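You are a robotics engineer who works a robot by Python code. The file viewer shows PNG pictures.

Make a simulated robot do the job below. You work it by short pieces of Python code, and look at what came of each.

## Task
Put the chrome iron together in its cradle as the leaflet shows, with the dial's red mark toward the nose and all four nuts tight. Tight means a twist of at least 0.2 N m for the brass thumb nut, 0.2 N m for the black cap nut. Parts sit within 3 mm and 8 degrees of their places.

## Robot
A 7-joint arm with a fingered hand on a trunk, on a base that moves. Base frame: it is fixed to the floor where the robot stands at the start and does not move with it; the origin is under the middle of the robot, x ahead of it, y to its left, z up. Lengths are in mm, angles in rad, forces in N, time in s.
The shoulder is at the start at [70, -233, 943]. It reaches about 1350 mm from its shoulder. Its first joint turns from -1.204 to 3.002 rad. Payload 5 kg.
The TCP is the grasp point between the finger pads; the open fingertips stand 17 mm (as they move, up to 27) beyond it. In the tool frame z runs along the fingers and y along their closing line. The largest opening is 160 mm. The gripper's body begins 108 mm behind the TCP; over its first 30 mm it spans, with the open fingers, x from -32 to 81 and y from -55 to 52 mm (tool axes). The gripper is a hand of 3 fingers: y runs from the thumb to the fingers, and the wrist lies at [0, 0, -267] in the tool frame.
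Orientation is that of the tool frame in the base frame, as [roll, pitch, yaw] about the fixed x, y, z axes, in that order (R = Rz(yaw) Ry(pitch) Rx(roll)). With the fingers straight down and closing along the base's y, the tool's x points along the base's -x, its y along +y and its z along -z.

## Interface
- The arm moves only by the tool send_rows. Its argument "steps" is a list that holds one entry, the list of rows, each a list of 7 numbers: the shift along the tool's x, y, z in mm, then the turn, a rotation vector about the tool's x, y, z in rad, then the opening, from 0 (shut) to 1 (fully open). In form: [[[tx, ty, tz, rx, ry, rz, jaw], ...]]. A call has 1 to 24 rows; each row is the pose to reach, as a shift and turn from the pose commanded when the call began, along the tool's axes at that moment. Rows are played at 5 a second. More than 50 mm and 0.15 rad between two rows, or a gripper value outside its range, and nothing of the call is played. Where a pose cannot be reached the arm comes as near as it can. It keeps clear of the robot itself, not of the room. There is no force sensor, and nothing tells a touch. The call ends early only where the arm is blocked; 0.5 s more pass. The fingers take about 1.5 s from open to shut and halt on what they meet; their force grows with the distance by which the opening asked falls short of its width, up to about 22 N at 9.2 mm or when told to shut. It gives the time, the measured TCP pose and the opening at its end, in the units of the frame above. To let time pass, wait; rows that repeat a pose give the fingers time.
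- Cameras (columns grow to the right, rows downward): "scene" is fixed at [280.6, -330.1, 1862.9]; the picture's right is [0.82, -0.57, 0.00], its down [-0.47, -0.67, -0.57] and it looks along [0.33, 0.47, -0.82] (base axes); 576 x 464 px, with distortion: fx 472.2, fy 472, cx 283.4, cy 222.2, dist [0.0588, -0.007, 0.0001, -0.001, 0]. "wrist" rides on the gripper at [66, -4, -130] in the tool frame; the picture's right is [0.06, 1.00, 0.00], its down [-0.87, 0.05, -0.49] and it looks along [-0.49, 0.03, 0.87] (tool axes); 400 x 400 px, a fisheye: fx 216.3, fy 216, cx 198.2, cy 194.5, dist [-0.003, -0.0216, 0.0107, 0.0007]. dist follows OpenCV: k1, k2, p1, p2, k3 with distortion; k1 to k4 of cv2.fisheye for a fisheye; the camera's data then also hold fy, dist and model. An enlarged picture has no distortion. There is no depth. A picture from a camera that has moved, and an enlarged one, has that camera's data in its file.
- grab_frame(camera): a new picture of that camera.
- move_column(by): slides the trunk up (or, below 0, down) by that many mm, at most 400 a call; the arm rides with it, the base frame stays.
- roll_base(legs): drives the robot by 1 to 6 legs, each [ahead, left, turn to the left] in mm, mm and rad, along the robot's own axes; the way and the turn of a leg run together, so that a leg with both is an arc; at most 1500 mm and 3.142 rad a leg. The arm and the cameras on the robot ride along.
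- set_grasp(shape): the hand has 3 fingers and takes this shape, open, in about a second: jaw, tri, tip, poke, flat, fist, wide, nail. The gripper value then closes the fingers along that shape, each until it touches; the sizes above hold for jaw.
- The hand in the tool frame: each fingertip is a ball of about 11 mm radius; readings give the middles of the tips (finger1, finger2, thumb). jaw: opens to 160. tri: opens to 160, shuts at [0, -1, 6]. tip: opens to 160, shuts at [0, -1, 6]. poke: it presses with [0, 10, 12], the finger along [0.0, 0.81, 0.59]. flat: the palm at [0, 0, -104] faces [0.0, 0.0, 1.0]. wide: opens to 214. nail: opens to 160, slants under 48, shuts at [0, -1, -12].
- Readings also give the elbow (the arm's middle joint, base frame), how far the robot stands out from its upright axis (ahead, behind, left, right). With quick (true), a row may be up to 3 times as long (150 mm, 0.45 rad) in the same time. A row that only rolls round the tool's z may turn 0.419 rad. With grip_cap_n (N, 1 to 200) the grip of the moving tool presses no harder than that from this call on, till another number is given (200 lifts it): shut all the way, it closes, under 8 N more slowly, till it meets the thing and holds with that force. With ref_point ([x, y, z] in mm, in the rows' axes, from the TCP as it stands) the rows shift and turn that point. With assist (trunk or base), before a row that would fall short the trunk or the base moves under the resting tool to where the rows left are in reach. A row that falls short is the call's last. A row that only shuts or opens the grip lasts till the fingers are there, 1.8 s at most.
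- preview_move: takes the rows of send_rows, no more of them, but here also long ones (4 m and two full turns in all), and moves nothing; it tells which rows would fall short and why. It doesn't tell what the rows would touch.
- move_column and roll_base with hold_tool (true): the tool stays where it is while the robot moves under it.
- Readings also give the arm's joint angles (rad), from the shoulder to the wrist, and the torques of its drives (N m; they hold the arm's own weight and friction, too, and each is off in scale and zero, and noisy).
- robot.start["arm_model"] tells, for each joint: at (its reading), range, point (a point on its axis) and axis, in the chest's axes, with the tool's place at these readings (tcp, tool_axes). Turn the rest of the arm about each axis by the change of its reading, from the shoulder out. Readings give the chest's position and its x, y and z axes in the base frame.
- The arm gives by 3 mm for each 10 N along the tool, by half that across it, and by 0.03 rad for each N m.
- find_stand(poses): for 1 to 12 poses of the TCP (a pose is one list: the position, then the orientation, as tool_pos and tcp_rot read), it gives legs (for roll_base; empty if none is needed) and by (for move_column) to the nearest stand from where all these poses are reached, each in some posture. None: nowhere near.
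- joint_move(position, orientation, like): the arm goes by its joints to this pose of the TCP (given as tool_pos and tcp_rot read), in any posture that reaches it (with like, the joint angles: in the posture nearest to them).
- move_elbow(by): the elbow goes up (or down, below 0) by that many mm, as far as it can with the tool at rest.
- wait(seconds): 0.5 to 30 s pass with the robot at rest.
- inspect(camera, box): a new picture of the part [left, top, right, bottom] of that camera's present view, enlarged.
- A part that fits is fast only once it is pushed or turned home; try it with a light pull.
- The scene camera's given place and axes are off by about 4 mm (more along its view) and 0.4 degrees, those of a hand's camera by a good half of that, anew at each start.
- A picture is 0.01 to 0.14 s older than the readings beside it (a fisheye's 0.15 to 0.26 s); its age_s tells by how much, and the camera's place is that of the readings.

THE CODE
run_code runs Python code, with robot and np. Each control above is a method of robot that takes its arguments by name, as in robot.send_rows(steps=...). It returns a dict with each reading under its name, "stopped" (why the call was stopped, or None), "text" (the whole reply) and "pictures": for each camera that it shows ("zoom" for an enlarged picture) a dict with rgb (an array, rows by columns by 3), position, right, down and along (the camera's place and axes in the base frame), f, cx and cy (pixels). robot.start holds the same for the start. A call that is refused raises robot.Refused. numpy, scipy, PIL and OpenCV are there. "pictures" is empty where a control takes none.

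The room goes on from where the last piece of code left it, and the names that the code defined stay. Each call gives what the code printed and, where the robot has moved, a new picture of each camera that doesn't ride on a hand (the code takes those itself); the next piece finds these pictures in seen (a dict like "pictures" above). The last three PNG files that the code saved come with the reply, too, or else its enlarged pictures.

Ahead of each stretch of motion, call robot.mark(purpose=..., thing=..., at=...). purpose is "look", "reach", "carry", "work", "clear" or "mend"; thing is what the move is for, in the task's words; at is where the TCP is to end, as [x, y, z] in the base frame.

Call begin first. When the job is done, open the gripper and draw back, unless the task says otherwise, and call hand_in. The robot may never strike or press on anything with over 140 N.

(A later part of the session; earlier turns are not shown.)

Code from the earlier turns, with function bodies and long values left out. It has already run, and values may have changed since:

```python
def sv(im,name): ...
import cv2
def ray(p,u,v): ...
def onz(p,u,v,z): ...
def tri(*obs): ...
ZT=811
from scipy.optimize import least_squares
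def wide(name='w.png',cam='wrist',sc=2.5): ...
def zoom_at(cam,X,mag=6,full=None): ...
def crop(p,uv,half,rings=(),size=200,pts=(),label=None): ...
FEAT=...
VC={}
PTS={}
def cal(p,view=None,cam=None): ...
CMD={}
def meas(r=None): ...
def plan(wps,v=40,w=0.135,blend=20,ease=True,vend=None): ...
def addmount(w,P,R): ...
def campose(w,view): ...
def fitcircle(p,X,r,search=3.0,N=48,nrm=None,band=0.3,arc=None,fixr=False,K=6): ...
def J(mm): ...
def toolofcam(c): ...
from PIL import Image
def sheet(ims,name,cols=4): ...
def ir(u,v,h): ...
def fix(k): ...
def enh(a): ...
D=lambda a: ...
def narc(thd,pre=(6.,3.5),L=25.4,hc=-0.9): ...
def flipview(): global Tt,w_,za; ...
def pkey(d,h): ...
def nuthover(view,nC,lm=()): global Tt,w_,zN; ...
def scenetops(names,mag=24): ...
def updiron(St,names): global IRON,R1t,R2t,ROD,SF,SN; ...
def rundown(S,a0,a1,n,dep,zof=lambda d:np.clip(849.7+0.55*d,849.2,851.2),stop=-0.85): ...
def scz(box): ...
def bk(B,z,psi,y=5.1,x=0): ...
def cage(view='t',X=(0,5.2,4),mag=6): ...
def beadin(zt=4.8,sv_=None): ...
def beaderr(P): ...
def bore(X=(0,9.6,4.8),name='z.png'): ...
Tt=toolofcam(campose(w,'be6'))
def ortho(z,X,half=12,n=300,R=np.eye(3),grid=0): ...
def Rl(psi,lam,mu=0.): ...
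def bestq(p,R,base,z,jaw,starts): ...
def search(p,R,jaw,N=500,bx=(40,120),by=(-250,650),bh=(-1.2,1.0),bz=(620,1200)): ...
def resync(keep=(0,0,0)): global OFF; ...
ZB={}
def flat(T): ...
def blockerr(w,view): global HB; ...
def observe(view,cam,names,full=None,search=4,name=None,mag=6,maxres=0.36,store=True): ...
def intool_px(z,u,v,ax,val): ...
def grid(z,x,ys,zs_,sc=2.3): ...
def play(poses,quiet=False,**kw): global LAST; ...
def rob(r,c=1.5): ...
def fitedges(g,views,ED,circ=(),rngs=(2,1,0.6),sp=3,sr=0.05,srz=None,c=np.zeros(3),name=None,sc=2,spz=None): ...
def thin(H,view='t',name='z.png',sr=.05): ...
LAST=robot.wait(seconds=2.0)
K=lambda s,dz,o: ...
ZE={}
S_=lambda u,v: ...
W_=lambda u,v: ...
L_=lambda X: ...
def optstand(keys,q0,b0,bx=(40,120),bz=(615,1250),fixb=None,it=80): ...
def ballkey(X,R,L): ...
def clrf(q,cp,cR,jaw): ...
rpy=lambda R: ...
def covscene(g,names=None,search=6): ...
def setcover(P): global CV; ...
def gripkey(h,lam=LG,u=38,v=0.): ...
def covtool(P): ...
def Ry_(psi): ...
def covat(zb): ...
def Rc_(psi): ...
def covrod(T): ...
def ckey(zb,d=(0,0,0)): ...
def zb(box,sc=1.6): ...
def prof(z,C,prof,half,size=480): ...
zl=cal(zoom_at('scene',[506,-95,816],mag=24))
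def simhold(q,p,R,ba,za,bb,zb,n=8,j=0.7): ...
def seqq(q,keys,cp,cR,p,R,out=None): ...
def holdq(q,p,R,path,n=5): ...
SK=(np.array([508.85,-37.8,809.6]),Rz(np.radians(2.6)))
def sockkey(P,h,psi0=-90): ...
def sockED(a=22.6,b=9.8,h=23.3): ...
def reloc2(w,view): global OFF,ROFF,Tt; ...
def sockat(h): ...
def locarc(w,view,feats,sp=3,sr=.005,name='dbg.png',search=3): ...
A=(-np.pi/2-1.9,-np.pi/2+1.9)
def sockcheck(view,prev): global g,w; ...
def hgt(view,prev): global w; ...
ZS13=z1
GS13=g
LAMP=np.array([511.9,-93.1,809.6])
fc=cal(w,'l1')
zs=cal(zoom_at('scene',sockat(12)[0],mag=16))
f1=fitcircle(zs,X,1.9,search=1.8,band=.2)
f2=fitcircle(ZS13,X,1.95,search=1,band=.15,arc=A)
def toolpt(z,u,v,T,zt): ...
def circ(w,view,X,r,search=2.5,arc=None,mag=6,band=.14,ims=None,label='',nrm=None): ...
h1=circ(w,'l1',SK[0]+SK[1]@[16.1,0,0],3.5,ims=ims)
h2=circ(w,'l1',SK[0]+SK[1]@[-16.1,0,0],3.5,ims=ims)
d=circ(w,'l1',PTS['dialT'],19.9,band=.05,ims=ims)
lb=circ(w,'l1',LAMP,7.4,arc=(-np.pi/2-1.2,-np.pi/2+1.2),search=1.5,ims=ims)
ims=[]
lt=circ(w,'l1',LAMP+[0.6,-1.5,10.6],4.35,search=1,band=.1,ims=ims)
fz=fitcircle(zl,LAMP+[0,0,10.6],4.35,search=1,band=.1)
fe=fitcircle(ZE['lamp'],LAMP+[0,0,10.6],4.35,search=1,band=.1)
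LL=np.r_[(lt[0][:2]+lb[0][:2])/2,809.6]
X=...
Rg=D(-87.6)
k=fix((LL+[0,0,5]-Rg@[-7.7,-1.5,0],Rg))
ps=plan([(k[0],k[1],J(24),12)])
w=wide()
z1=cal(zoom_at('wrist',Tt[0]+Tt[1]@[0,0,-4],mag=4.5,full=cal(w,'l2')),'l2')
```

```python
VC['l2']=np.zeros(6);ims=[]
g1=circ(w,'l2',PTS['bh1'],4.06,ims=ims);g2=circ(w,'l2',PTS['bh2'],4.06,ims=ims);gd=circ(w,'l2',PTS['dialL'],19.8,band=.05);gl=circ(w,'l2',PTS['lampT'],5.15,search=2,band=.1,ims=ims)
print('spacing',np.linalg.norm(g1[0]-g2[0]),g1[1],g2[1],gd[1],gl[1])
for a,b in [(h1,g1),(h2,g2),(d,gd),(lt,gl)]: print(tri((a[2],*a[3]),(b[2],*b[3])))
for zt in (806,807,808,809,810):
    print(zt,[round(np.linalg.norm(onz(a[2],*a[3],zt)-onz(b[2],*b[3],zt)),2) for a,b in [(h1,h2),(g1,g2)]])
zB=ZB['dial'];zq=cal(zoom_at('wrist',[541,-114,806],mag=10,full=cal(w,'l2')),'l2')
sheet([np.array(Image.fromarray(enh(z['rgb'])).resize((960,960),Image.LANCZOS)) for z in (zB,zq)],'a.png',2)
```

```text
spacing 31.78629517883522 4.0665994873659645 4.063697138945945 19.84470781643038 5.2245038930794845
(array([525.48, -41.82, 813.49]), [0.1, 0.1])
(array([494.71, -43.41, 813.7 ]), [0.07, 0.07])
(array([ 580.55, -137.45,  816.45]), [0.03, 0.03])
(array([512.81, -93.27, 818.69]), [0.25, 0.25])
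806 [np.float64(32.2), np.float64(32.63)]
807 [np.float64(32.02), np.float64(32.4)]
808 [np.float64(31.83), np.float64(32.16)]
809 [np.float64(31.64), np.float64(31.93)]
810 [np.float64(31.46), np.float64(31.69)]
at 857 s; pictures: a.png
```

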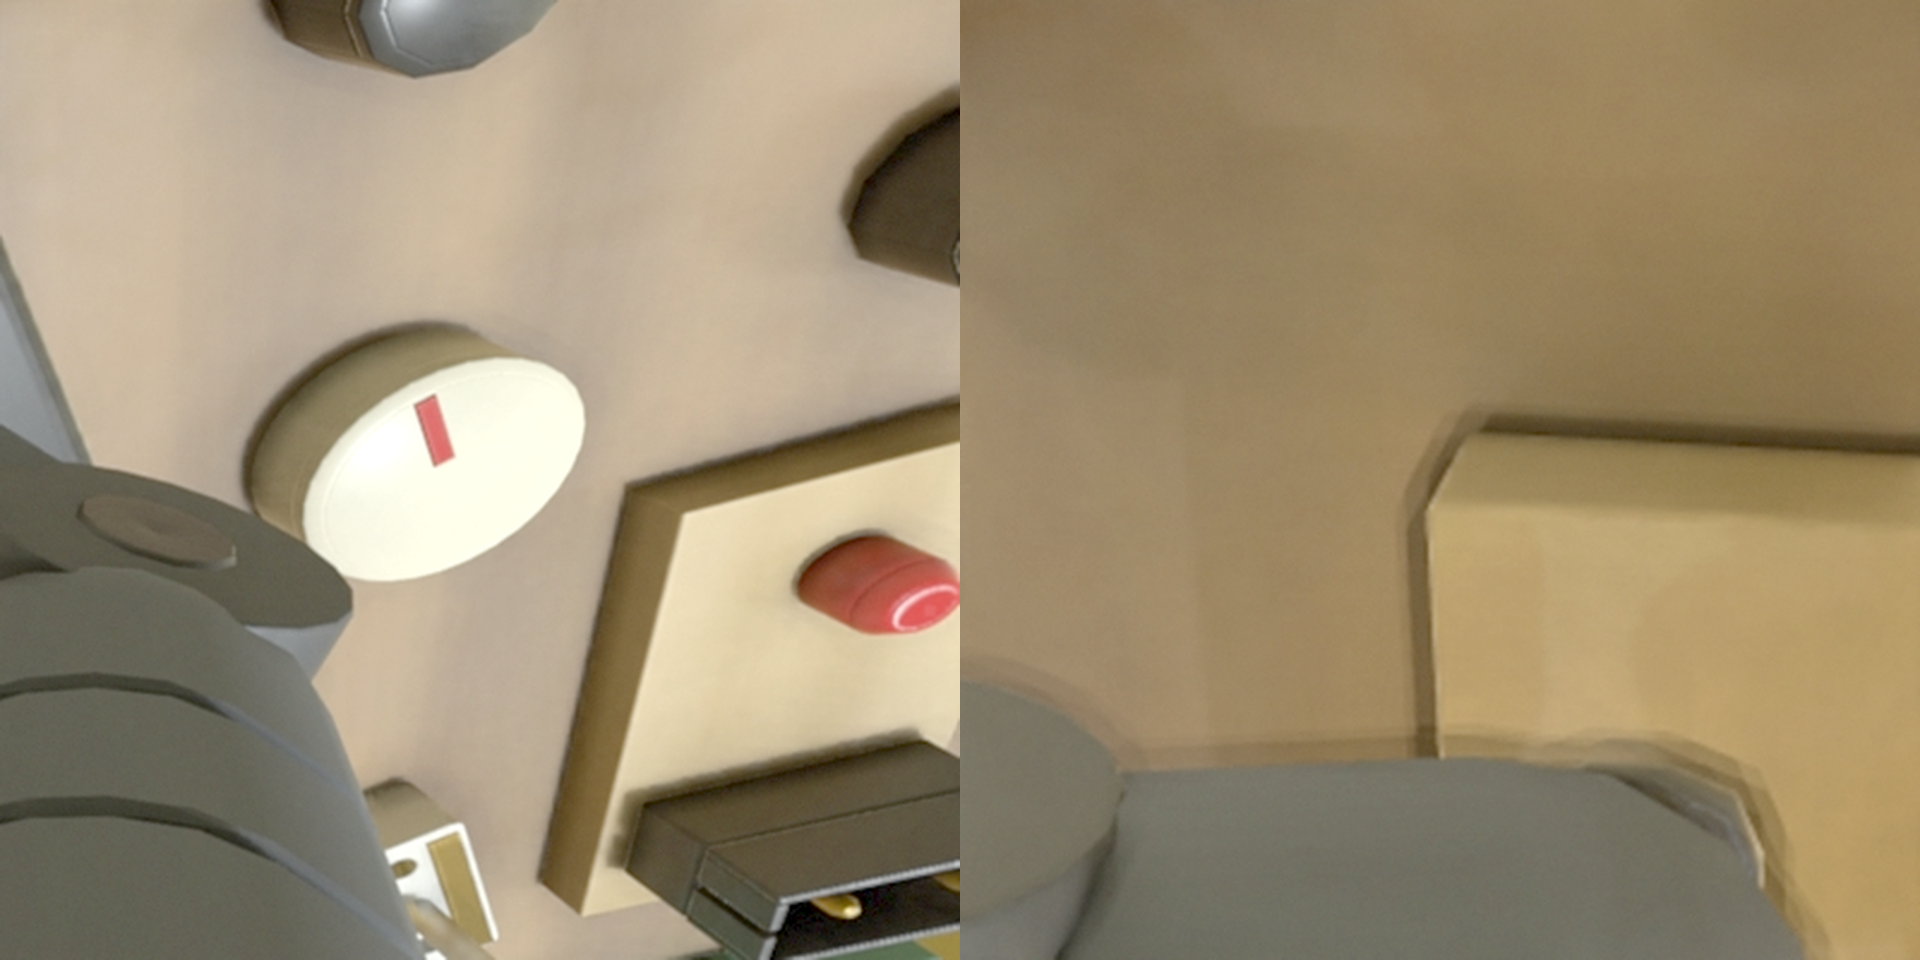

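```python
def vh(z,b,t,sc,z0):
    B=onz(z,(b[0]+.5)/sc-.5,(b[1]+.5)/sc-.5,z0);o,dd=ray(z,(t[0]+.5)/sc-.5,(t[1]+.5)/sc-.5);s=(B-o)[:2]@dd[:2]/(dd[:2]@dd[:2]);T=o+dd*s;return B,T[2]-z0,np.linalg.norm((T-B)[:2])
print(vh(zB,(627,487),(683,514),2.4,ZT),vh(zB,(540,879),(583,914),2.4,ZT))
print(vh(zq,(1472-960,432),(1427-960,503),2.4,ZT))
ft=fitcircle(zB,np.array([512.4,-93.3,818.5]),4.6,search=3,band=.15);print(ft['r'],tri((zB,*ft['uv']),(ZE['lamp'],*fe['uv'])),tri((zB,*ft['uv']),(zl,*fz['uv'])))
Xt=tri((zB,*ft['uv']),(zl,*fz['uv']))[0]
ims=[]
for z,X in [(zB,onz(zB,*ft['uv'],Xt[2])),(gl[2],onz(gl[2],*gl[3],Xt[2])),(zl,onz(zl,*fz['uv'],Xt[2]))]:
    ims.append(prof(z,np.r_[X[:2],Xt[2]-11],[(7.4,0),(7.4,7),(5.1,11)],13,size=600))
sheet(ims,'a.png',3)
```

```text
(array([ 540.54, -114.42,  799.62]), np.float64(9.176400118128981), np.float64(0.021476555506996127)) (array([534.88, -16.07, 799.62]), np.float64(9.230760316644933), np.float64(0.0018556035828330105))
(array([ 541.26, -114.12,  799.62]), np.float64(8.947349024045366), np.float64(0.25583530161262763))
4.570530333261333 (array([511.83, -93.49, 819.71]), [0.6, 0.6]) (array([511.74, -93.95, 820.04]), [0.18, 0.18])
at 857 s; pictures: a.png
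```

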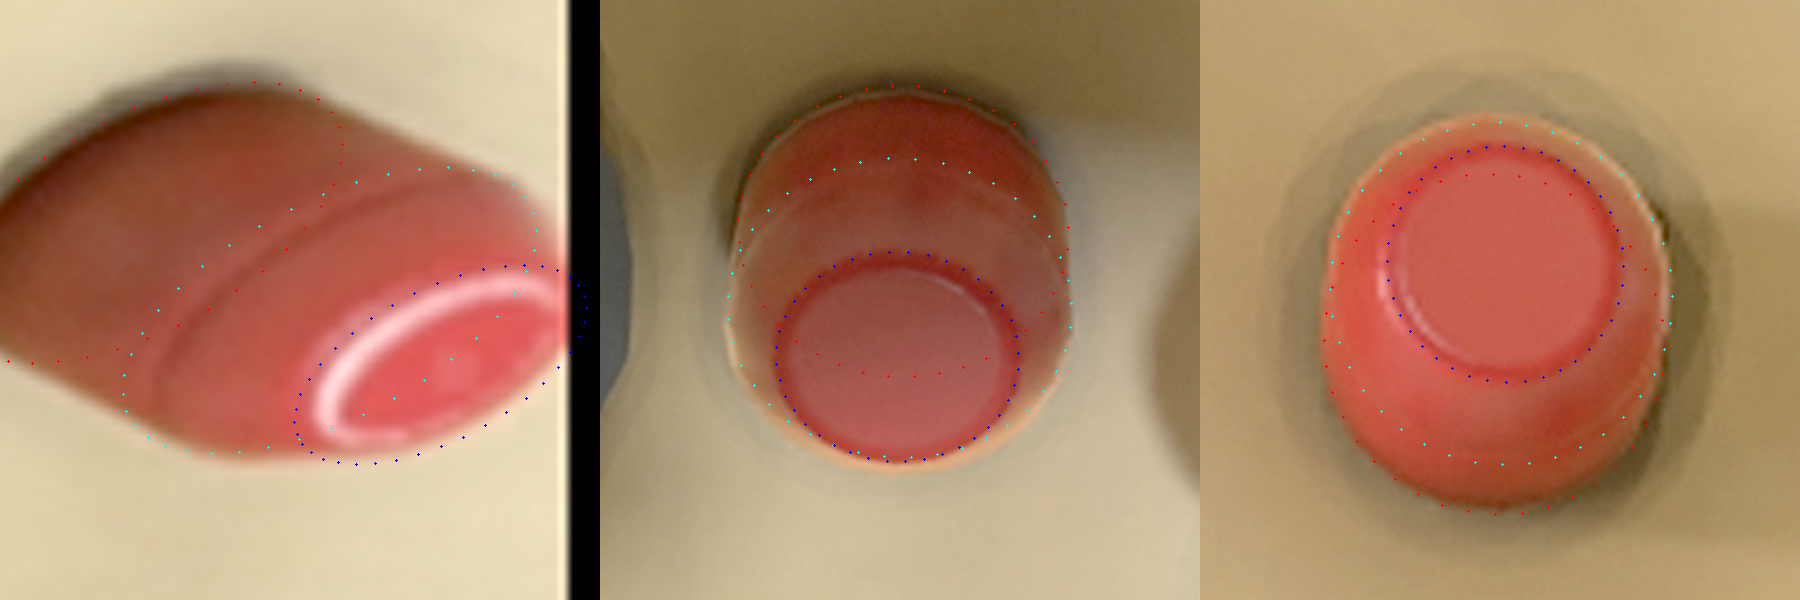

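```python
reloc2(w,'l2');z1=cal(z1,'l2')
def toolray(z,u,v,T,sc):
    o,d=ray(z,(u+.5)/sc-.5,(v+.5)/sc-.5);return T[1].T@(o-T[0]),T[1].T@d
def fitball(pts,r,x0,xfix):
    rs=[toolray(z1,u,v,Tt,2.5) for u,v in pts]
    def f(c): return np.r_[[np.linalg.norm(np.cross(c[:3]-o,d))-c[3] for o,d in rs],(c[0]-xfix)*1.,(c[3]-r)*.3]
    s=least_squares(f,np.r_[x0,r]);return s.x.round(1),s.fun.round(1)
print('thumb',fitball([(256,445),(283,490),(290,545),(288,600),(272,645),(248,690),(187,745)],11.9,[0,-24,-12],0))
print('f2',fitball([(735,688),(692,740),(682,800),(685,850),(702,895),(750,945),(800,970)],10.2,[-15,22,-12],-15))
print('f1',fitball([(810,205),(752,275),(738,335),(742,390),(770,462),(835,520)],10.2,[15,22,-12],15))
for nm,(u,v) in dict(t0=(205,372),t1=(241,390),t2=(255,432),f2a=(733,672),f2b=(760,641),f2c=(805,630),f1a=(818,190),f1b=(850,180)).items():
    print(nm,[toolpt(z1,(u+.5)/2.5-.5,(v+.5)/2.5-.5,Tt,zt).round(1) for zt in (0,-2,-4)])
print('lamp',Tt[1].T@(np.r_[onz(gl[2],*gl[3],819.6)[:2],808.8]-Tt[0]))
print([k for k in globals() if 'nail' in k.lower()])
```

```text
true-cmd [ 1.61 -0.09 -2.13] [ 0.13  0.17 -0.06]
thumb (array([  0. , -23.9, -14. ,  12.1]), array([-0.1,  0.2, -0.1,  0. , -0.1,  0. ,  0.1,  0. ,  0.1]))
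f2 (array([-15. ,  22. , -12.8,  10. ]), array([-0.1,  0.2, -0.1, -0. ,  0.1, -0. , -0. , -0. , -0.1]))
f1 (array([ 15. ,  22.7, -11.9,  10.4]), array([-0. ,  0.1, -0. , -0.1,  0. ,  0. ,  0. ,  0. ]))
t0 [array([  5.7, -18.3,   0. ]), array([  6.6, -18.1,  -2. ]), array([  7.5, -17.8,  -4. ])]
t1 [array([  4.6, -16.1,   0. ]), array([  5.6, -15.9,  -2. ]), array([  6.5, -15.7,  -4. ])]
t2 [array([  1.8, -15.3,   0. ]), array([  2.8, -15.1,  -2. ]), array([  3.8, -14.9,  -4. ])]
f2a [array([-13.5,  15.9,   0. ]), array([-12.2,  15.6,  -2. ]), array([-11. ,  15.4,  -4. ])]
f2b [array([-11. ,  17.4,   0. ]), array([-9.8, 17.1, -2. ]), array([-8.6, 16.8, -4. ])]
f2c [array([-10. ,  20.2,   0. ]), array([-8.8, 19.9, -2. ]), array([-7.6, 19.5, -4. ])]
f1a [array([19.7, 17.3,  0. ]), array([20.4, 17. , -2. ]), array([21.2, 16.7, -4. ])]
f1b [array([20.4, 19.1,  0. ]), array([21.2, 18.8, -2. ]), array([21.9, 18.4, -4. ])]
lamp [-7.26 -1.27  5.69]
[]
at 857 s; pictures: none, as the robot has not moved
```

```python
def lampfit(view,X0,name='a.png',T=None):
    ims=[];c=circ(w,view,X0+[0,0,10.8],5.15,search=2.5,band=.1,ims=ims)
    z=cal(zoom_at('wrist',X0+[0,0,8],mag=6,full=cal(w,view)),view)
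    ims=[cv2.resize(ims[0],(800,800)),prof(z,c[0]-[0,0,10.8],[(7.4,0),(7.4,7.5),(5.1,10.8)],20,size=800)];sheet(ims,name,2);return c
p=CMD['p']+Tt[1]@[0.55,-0.9,0];R=CMD['R']
play([(p+[0,0,-dz],R,J(24)) for dz in [1.5,3.5,5,6,6,6]]);print(LAST['fingertips'],LAST['joint torques'])
w=wide();addmount(w,*meas());VC['l3']=np.zeros(6);reloc2(w,'l3')
g1b=circ(w,'l3',g1[0],4.06);g2b=circ(w,'l3',g2[0],4.06);print('spacing',[round(np.linalg.norm(onz(a[2],*a[3],808.8)-onz(b[2],*b[3],808.8)),2) for a,b in [(h1,h2),(g1,g2),(g1b,g2b)]])
c=lampfit('l3',np.r_[gl[0][:2],808.8]);print('lamp in tool',Tt[1].T@(c[0]-[0,0,10.8]-Tt[0]),c[1])
```

```text
t 858.3 pos [514.3, -102.4, 810.0] rot [3.14, -0.002, -1.531] open 24.2 stopped None
  q [ 2.49  0.58 -2.    2.32 -1.14  0.63 -0.28] elbow [235.2, -425.9, 1278.6] base [76.7, 188.7, -0.376] chest z 898.4 shelf: 218.0 171.0 171.0
  err [ 3.38 -0.88 -0.64] [0.19 0.15 0.1 ] {'shelf': 125, 'wall': 287, 'rods': 160, 'table': 48, 'back': 327, 'cover': 122}
[[14.8, 22.9, -12.5], [-14.5, 22.4, -11.7], [0.6, -24.2, -13.5]] [33.44, -7.01, 13.5, -11.37, 0.06, -0.01, -0.05]
true-cmd [ 1.95 -0.19 -0.74] [0.04 0.11 0.02]
spacing [np.float64(31.68), np.float64(31.97), np.float64(31.91)]
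lamp in tool [-8.75  0.31  1.06] 5.054417297555707
at 858 s; pictures: scene, w.png, a.png
```

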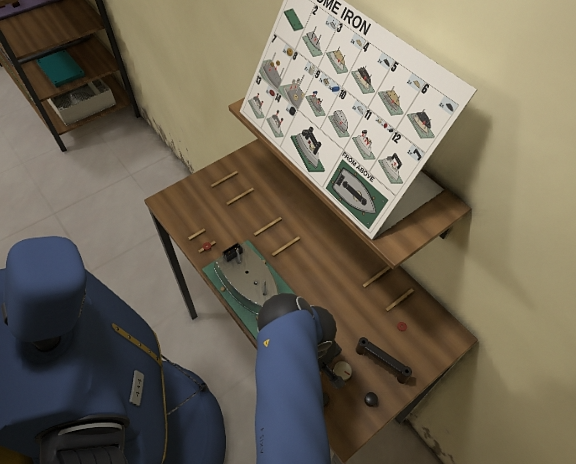

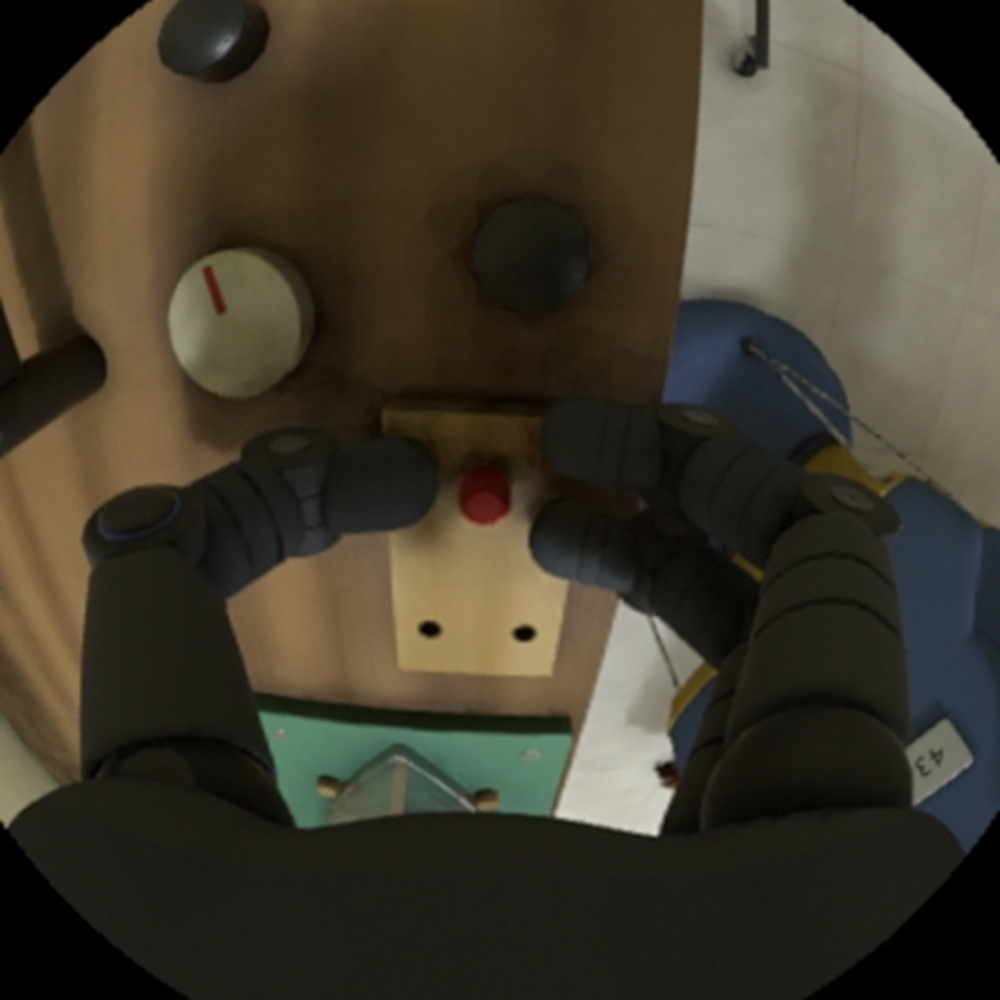

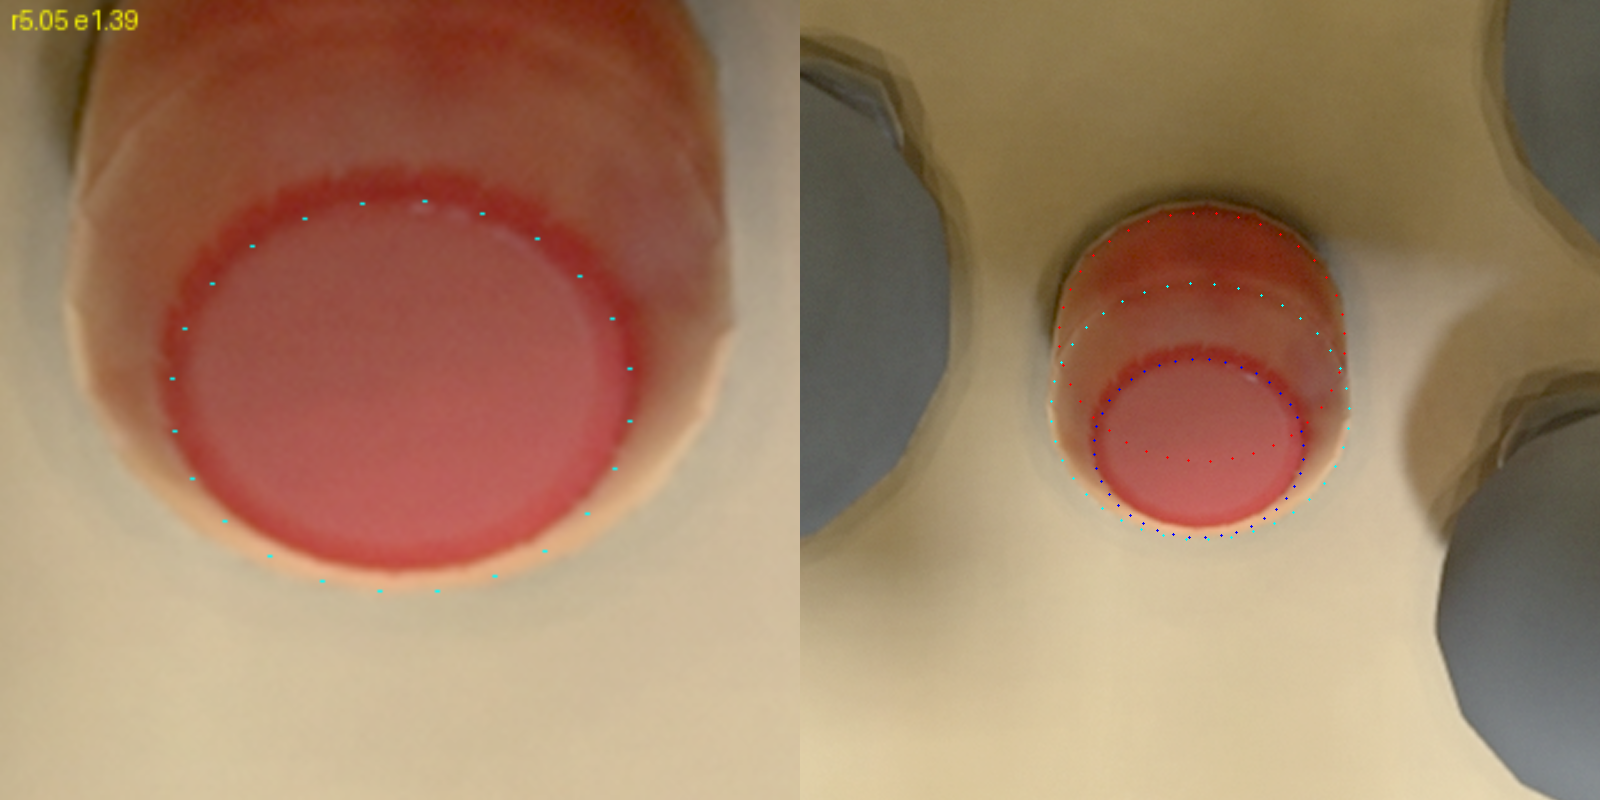

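```python
def redz(z):
    I=z['rgb'].astype(float)+6;s=np.log(I[...,0]/(I[...,1]));s=np.clip((s-np.percentile(s,5))/(np.percentile(s,99.7)-np.percentile(s,5)),0,1)*255
    return dict(z,rgb=np.repeat(cv2.GaussianBlur(s,(0,0),1)[...,None],3,2).astype(np.uint8))
def lampfit(view,X0,name='a.png'):
    """X0: guess of the head's underside centre; gives top centre on the guessed height"""
    z=cal(zoom_at('wrist',X0+[0,0,8],mag=6,full=cal(w,view)),view);zr=redz(z);Xt=X0+[0,0,10.8]
    f=fitcircle(zr,Xt,5.25,search=3,band=.12);X1=onz(z,*f['uv'],Xt[2]);f=fitcircle(zr,X1,5.25,search=0,band=.09);X1=onz(z,*f['uv'],Xt[2])
    print('top r %.2f e %.2f'%(f['r'],f['res']))
    pr=[(7.4,0),(7.4,7.5),(5.25,10.8)]
    sheet([prof(zr,X1-[0,0,10.8],pr,14,size=800),prof(z,X1-[0,0,10.8],pr,20,size=800)],name,2);return X1-[0,0,10.8]
X=lampfit('l3',np.r_[gl[0][:2],808.8]);print('before',Tt[1].T@(X-Tt[0]))
p=CMD['p']+Tt[1]@[-0.4,0,0]
play([(p+[0,0,-dz],R,J(24)) for dz in [1,2,2,2]]);print(LAST['fingertips'],LAST['joint torques'])
w=wide();addmount(w,*meas());VC['l4']=np.zeros(6);reloc2(w,'l4')
g1c=circ(w,'l4',g1[0],4.06);g2c=circ(w,'l4',g2[0],4.06)
def blockz(a,b,s=32.0):
    f=lambda zt:np.linalg.norm(onz(a[2],*a[3],zt)-onz(b[2],*b[3],zt));return 808.8+(s-f(808.8))/(f(809.8)-f(808.8))
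print('block below tool',Tt[0][2]-blockz(g1c,g2c),'before',toolofcam(campose(dict(w,position=g1b[2]['raw'][0]),'l3'))[0][2]-blockz(g1b,g2b))
X=lampfit('l4',np.r_[gl[0][:2],808.8]);print('lamp in tool',Tt[1].T@(X-Tt[0]))
```

```text
top r 5.25 e 0.22
before [-8.03  0.26  1.06]
t 859.2 pos [513.2, -102.5, 807.5] rot [3.14, -0.002, -1.531] open 24.2 stopped None
  q [ 2.49  0.58 -2.    2.32 -1.14  0.62 -0.27] elbow [238.4, -428.0, 1280.1] base [76.7, 188.7, -0.376] chest z 898.4 shelf: 219.0 172.0 172.0
  err [ 2.3  -1.38 -1.13] [0.19 0.15 0.1 ] {'shelf': 125, 'wall': 287, 'rods': 159, 'table': 48, 'back': 327, 'cover': 121}
[[14.8, 22.9, -12.5], [-14.5, 22.4, -11.7], [0.6, -24.2, -13.5]] [33.12, -6.97, 13.09, -10.77, 0.11, -0.01, -0.23]
true-cmd [ 3.02  0.64 -2.17] [0.01 0.15 0.06]
block below tool -0.24919693223705508 before 1.4237697504959215
top r 5.17 e 0.33
lamp in tool [-6.21  0.15 -2.36]
at 859 s; pictures: scene, w.png, a.png
```

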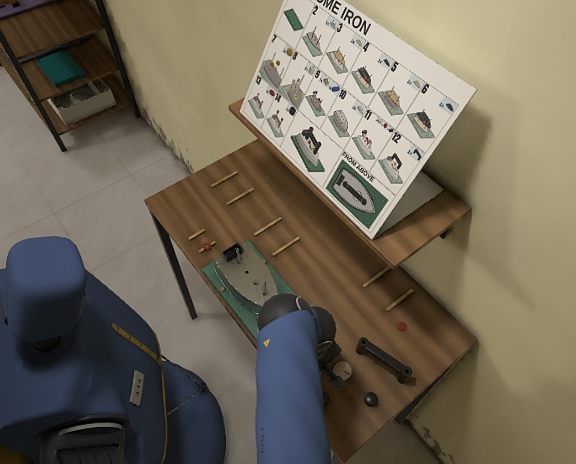

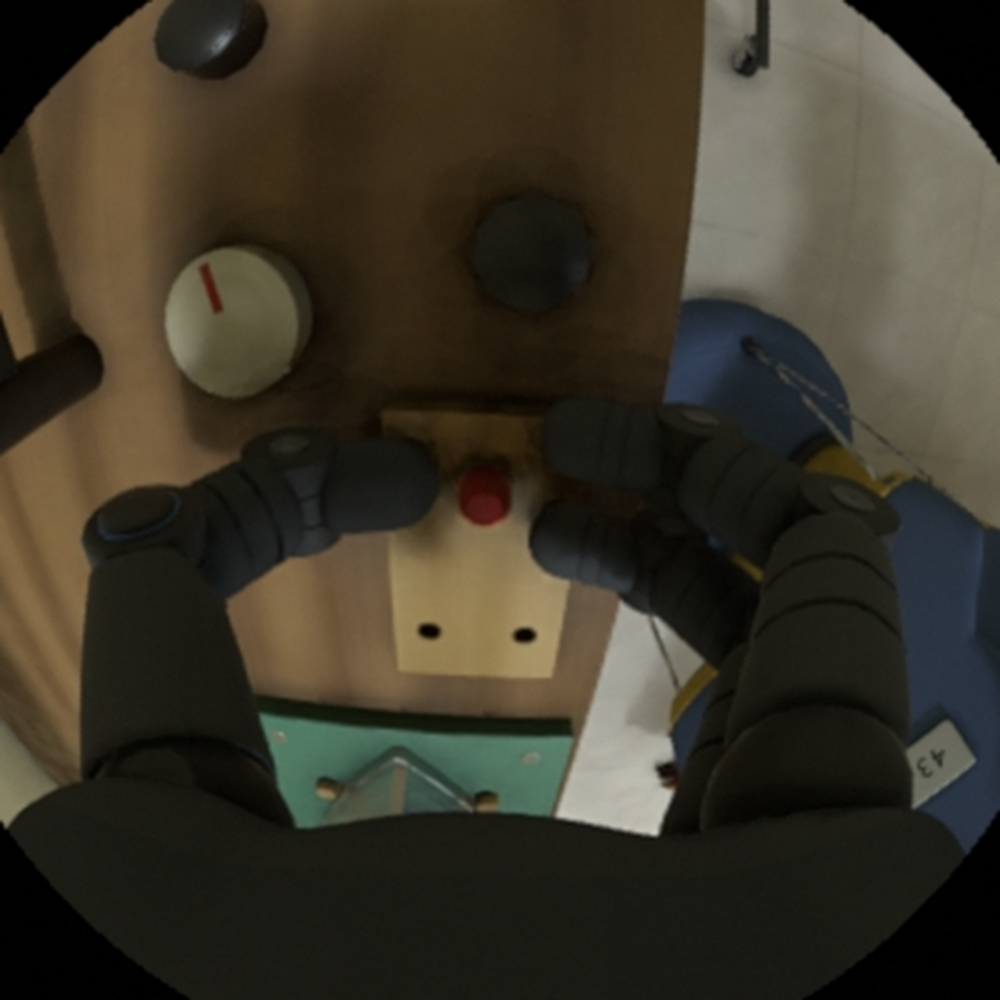

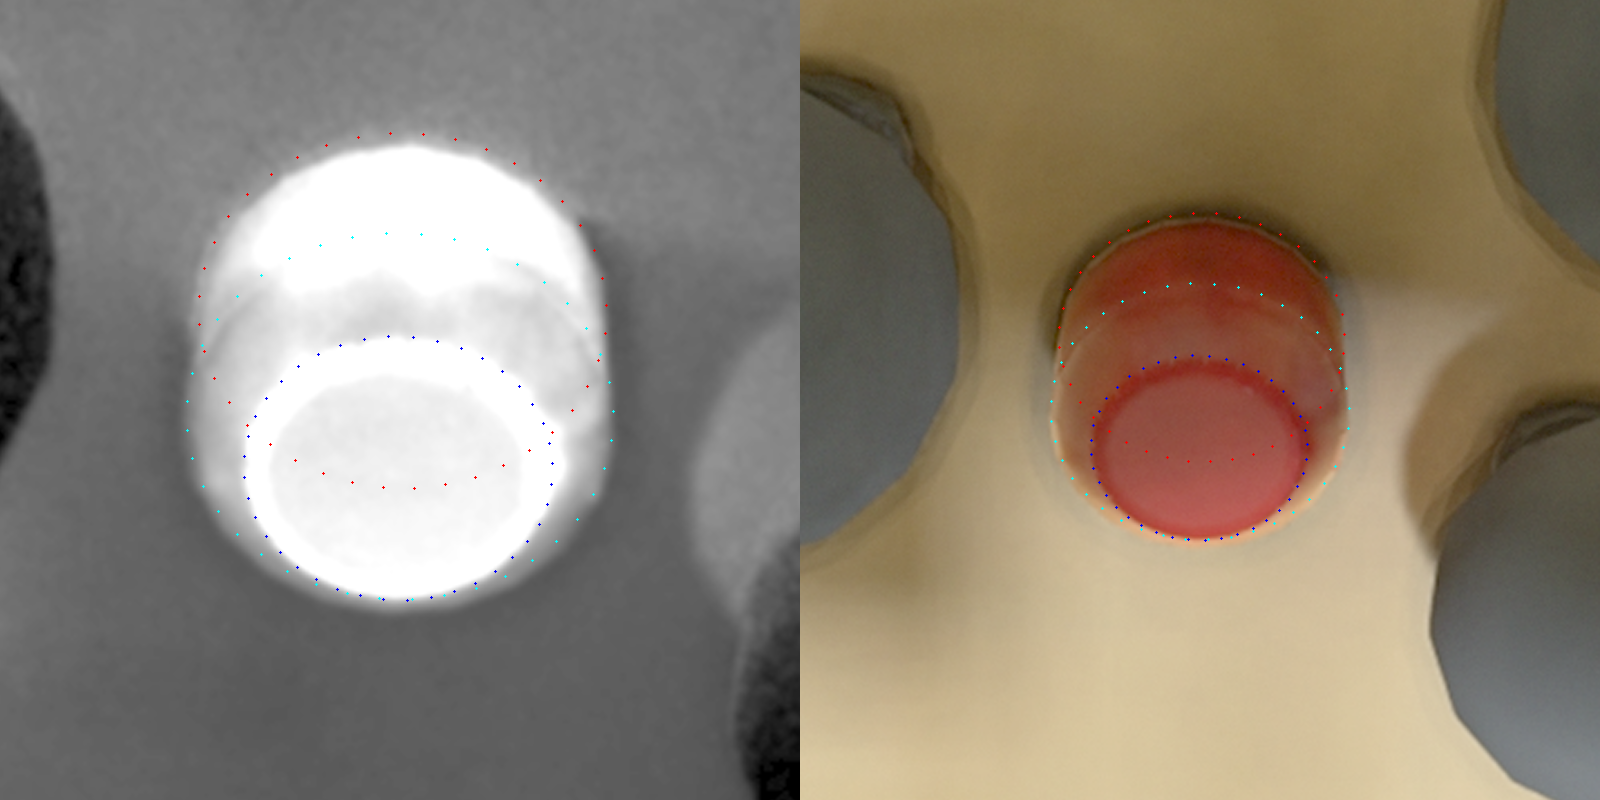

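```python
p=CMD['p']+[0,0,-0.7]
play([(p,R,J(24)),(p,R,J(12)),(p,R,0.),(p,R,0.),(p,R,0.),(p,R,0.)],grip_cap_n=5);print(LAST['fingertips'],LAST['joint torques'])
def lampstate(view,g):
    global w
    w=wide();addmount(w,*meas());VC[view]=np.zeros(6);reloc2(w,view)
    a=circ(w,view,g1[0],4.06);b=circ(w,view,g2[0],4.06);zb0=blockz(a,b);print('block below tool',Tt[0][2]-zb0)
    X=lampfit(view,Tt[0]+Tt[1]@np.array(g,float));print('lamp in tool (at assumed height)',Tt[1].T@(X-Tt[0]))
lampstate('l5',[-7.6,0.2,-0.3])
```

```text
t 861.5 pos [512.9, -103.0, 807.5] rot [3.14, -0.002, -1.531] open 5.0 stopped None
  q [ 2.49  0.58 -2.    2.32 -1.14  0.62 -0.27] elbow [236.6, -427.2, 1277.7] base [76.7, 188.7, -0.376] chest z 898.4 shelf: 219.0 172.0 172.0
  err [ 2.   -1.88 -0.43] [0.19 0.15 0.1 ] {'shelf': 126, 'wall': 287, 'rods': 160, 'table': 48, 'back': 327, 'cover': 122}
[[14.1, 10.0, -13.3], [-14.6, 13.6, -11.2], [0.2, -15.8, -12.1]] [32.36, -7.53, 12.11, -10.07, -0.17, 0.1, -0.22]
true-cmd [ 2.66  0.27 -1.5 ] [0.07 0.18 0.06]
block below tool -0.41684654588834746
top r 5.22 e 0.48
lamp in tool (at assumed height) [-7.37 -0.24 -0.3 ]
at 862 s; pictures: scene, w.png, a.png
```

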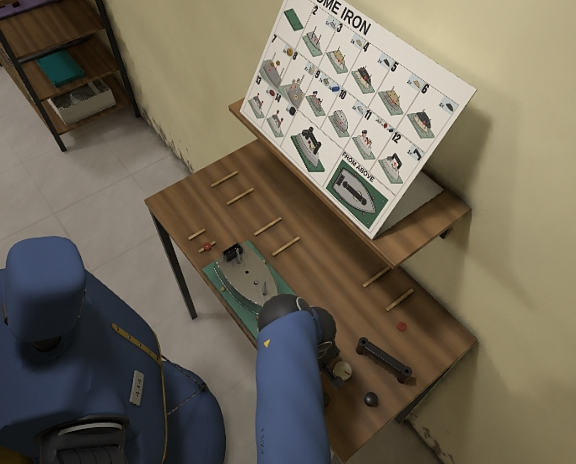

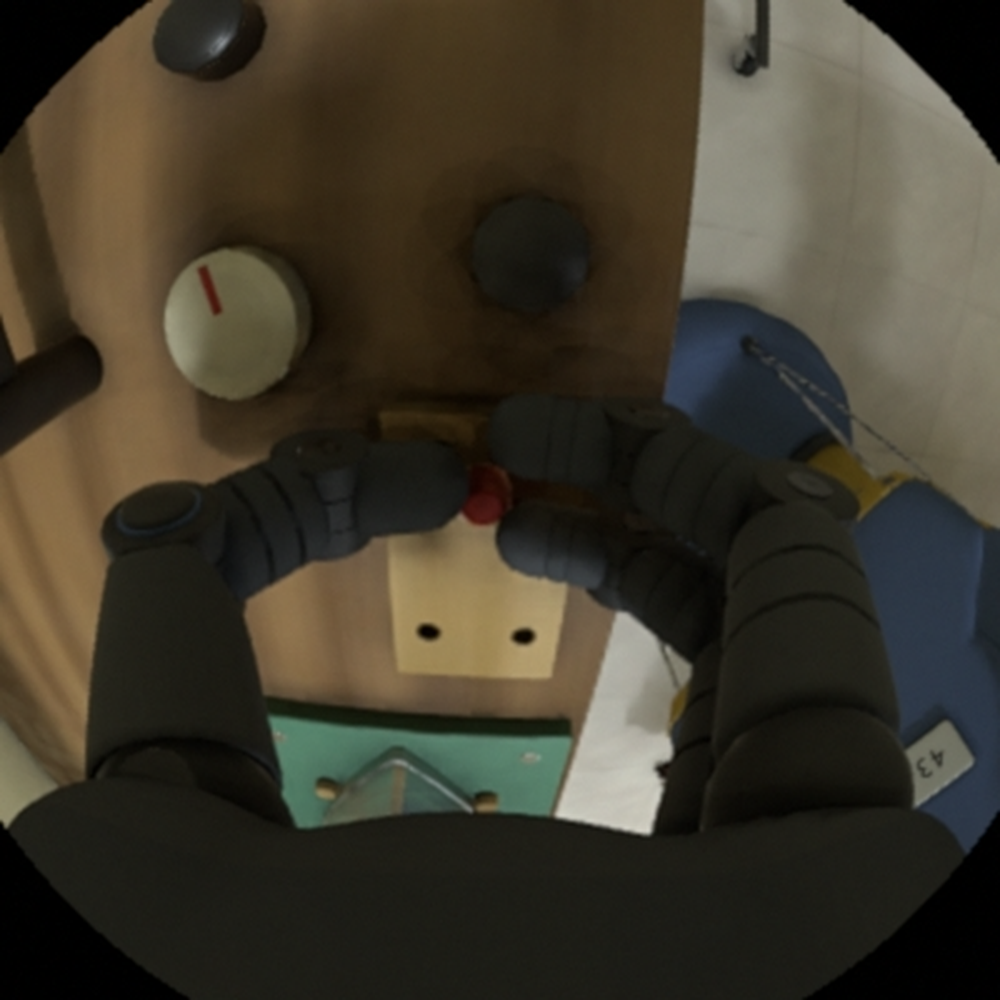

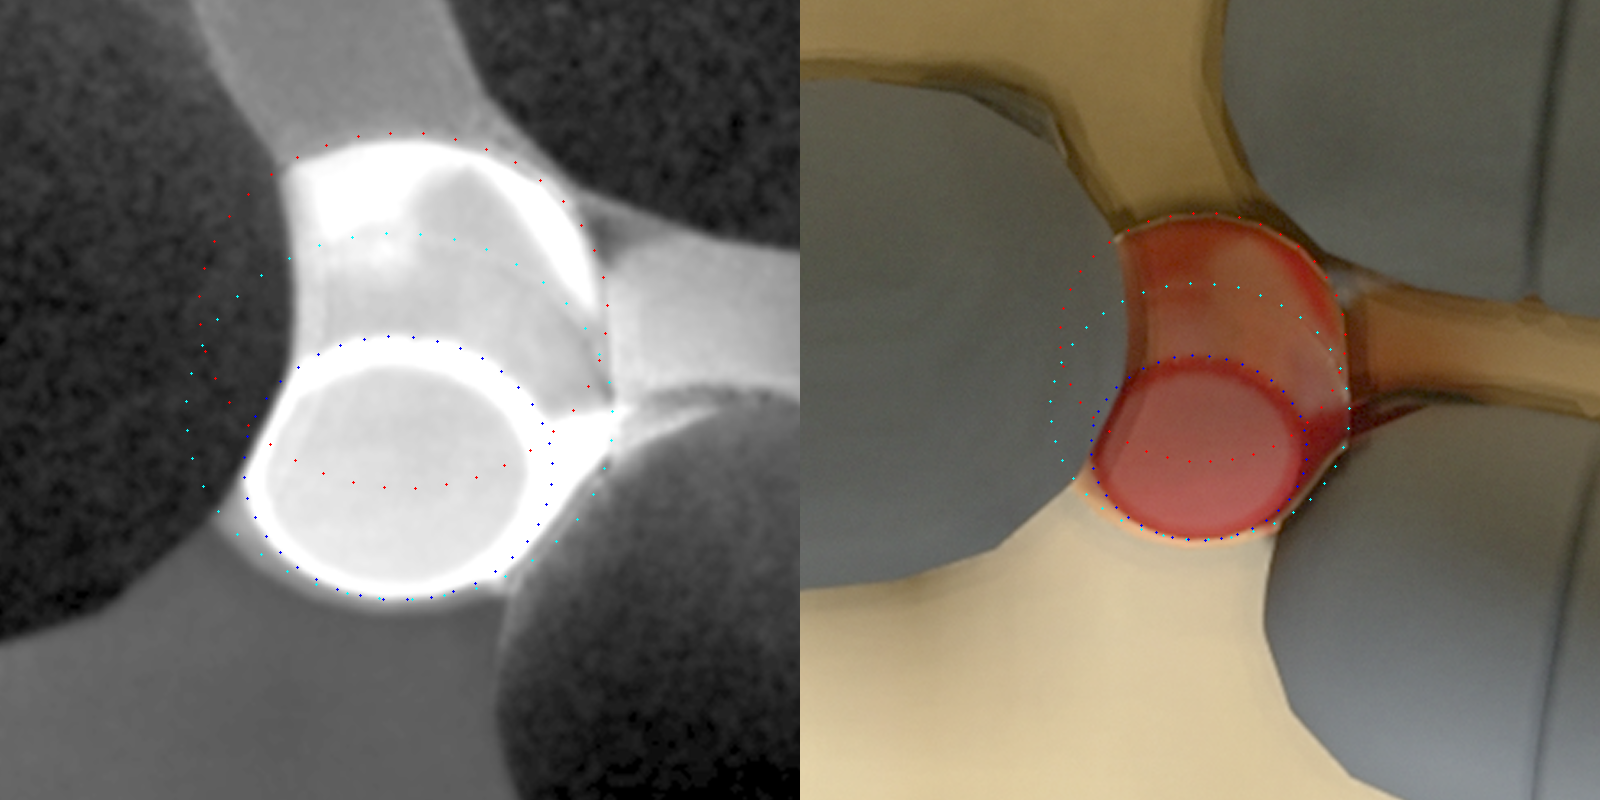

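```python
robot.mark(purpose='carry',thing='red lamp',at=[float(x) for x in ir(40.5,0,39)])
def lampraw(view):
    z=cal(zoom_at('wrist',Tt[0]+Tt[1]@[-7.5,0,-7],mag=6,full=cal(w,view)),view);return np.array(Image.fromarray(enh(z['rgb'])).resize((640,640),Image.LANCZOS))
LR=[lampraw('l5')]
p=CMD['p'].copy()
play([(p+[0,0,dz],R,0.) for dz in [1.5,3,4.5,5.5,5.5]],grip_cap_n=3);print(LAST['fingertips'])
lampstate('l6',[-7.4,-0.2,-0.4]);LR.append(lampraw('l6'));sheet(LR,'b.png',3)
```

```text
t 862.6 pos [514.4, -100.4, 812.8] rot [3.14, -0.002, -1.531] open 4.8 stopped None
  q [ 2.49  0.58 -1.99  2.32 -1.14  0.63 -0.28] elbow [236.2, -424.2, 1277.1] base [76.7, 188.7, -0.376] chest z 898.3 shelf: 219.0 170.0 170.0
  err [ 3.5   0.72 -0.63] [0.19 0.15 0.1 ] {'shelf': 123, 'wall': 286, 'rods': 160, 'table': 52, 'back': 327, 'cover': 121}
[[14.1, 10.0, -13.3], [-14.6, 13.6, -11.2], [0.2, -15.8, -12.1]]
true-cmd [ 2.84  0.27 -2.46] [0.11 0.08 0.01]
block below tool 3.2805129117784873
top r 5.21 e 0.70
lamp in tool (at assumed height) [-7.1   0.12 -0.4 ]
at 863 s; pictures: scene, w.png, a.png, b.png
```

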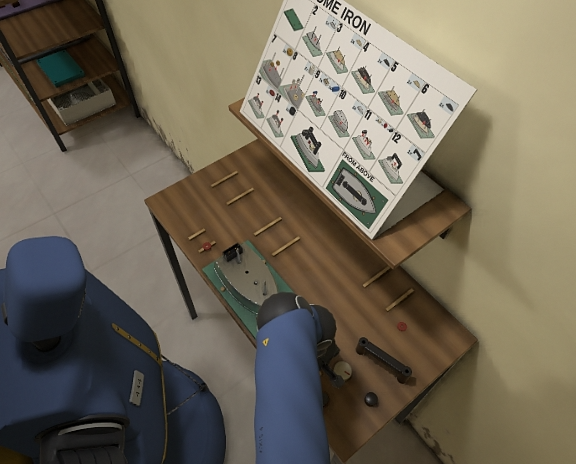

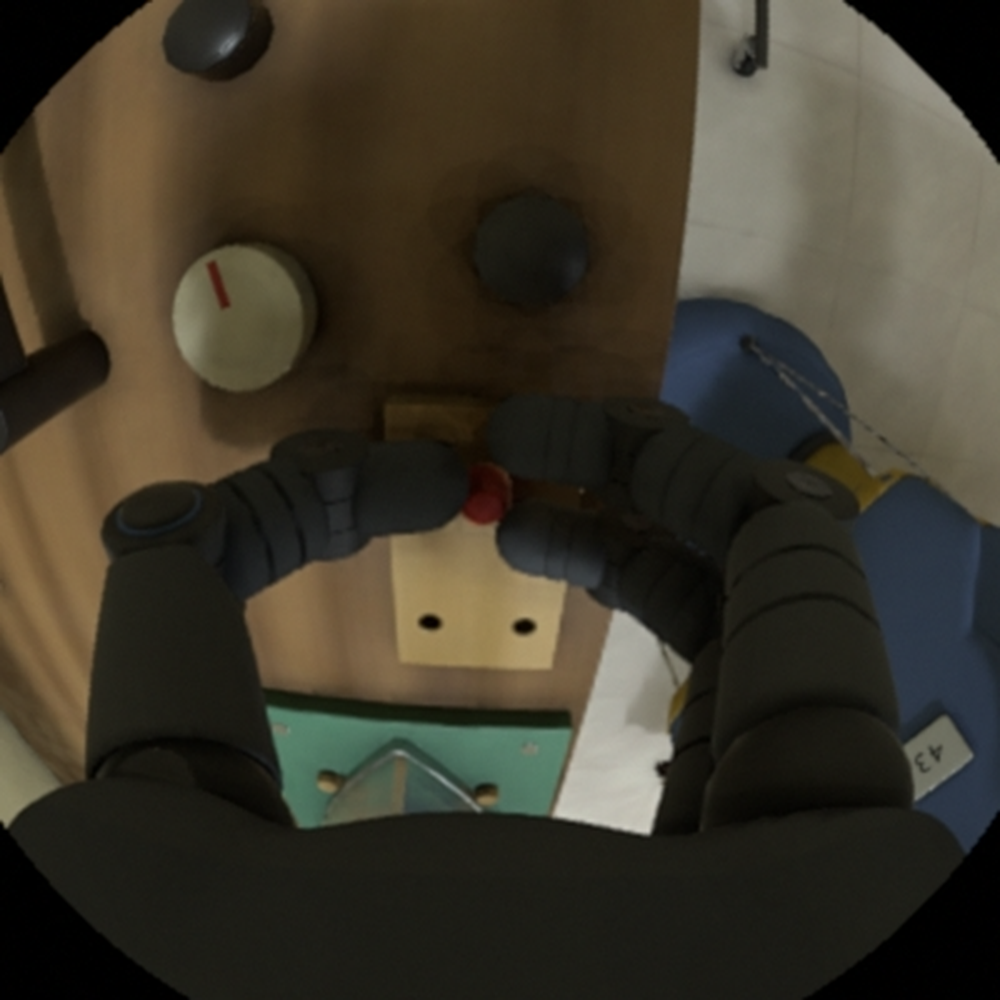

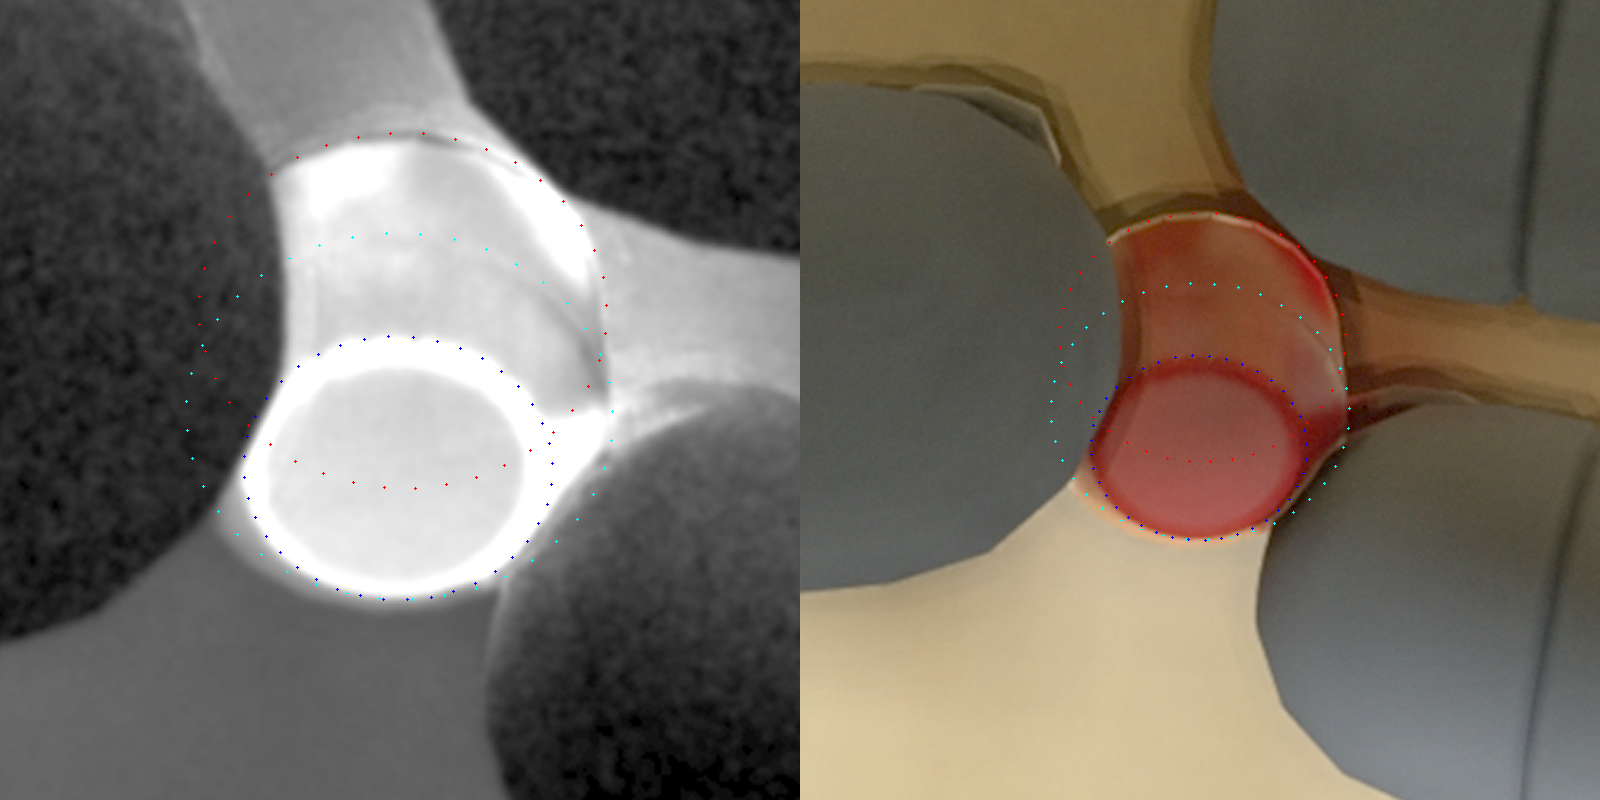

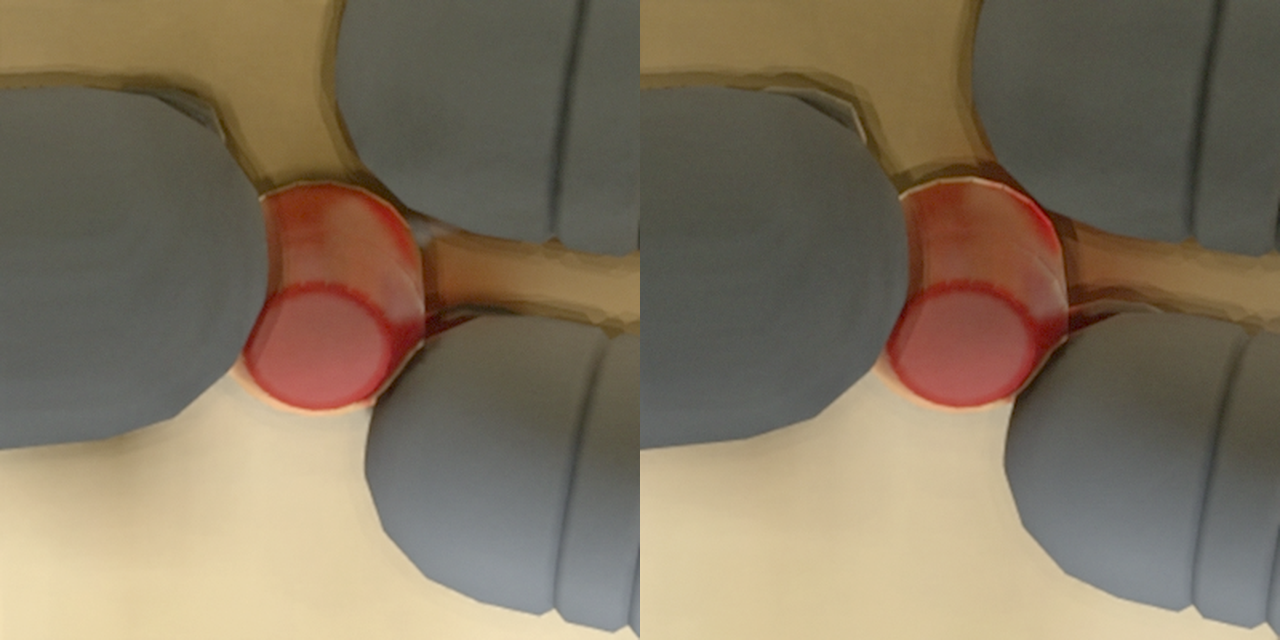

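```python
p=CMD['p'].copy()
play([(p+[0,0,dz],R,0.) for dz in np.linspace(0.3,2.4,8)]);print(LAST['fingertips'])
lampstate('l7',[-7.4,-0.2,-0.4]);LR.append(lampraw('l7'));sheet(LR,'b.png',3)
```

```text
t 864.3 pos [512.5, -101.4, 815.6] rot [3.14, -0.002, -1.531] open 4.8 stopped None
  q [ 2.5   0.58 -1.99  2.32 -1.15  0.64 -0.28] elbow [234.5, -425.7, 1280.0] base [76.7, 188.7, -0.376] chest z 898.4 shelf: 220.0 171.0 171.0
  err [ 1.6  -0.28 -0.23] [0.19 0.15 0.1 ] {'shelf': 124, 'wall': 288, 'rods': 161, 'table': 54, 'back': 326, 'cover': 122}
[[14.1, 10.0, -13.3], [-14.6, 13.6, -11.2], [0.2, -15.8, -12.1]]
true-cmd [ 1.81 -0.62 -2.04] [0.12 0.14 0.09]
block below tool 6.076478921409262
top r 5.25 e 0.53
lamp in tool (at assumed height) [-7.05  0.09 -0.4 ]
at 864 s; pictures: scene, w.png, a.png, b.png
```

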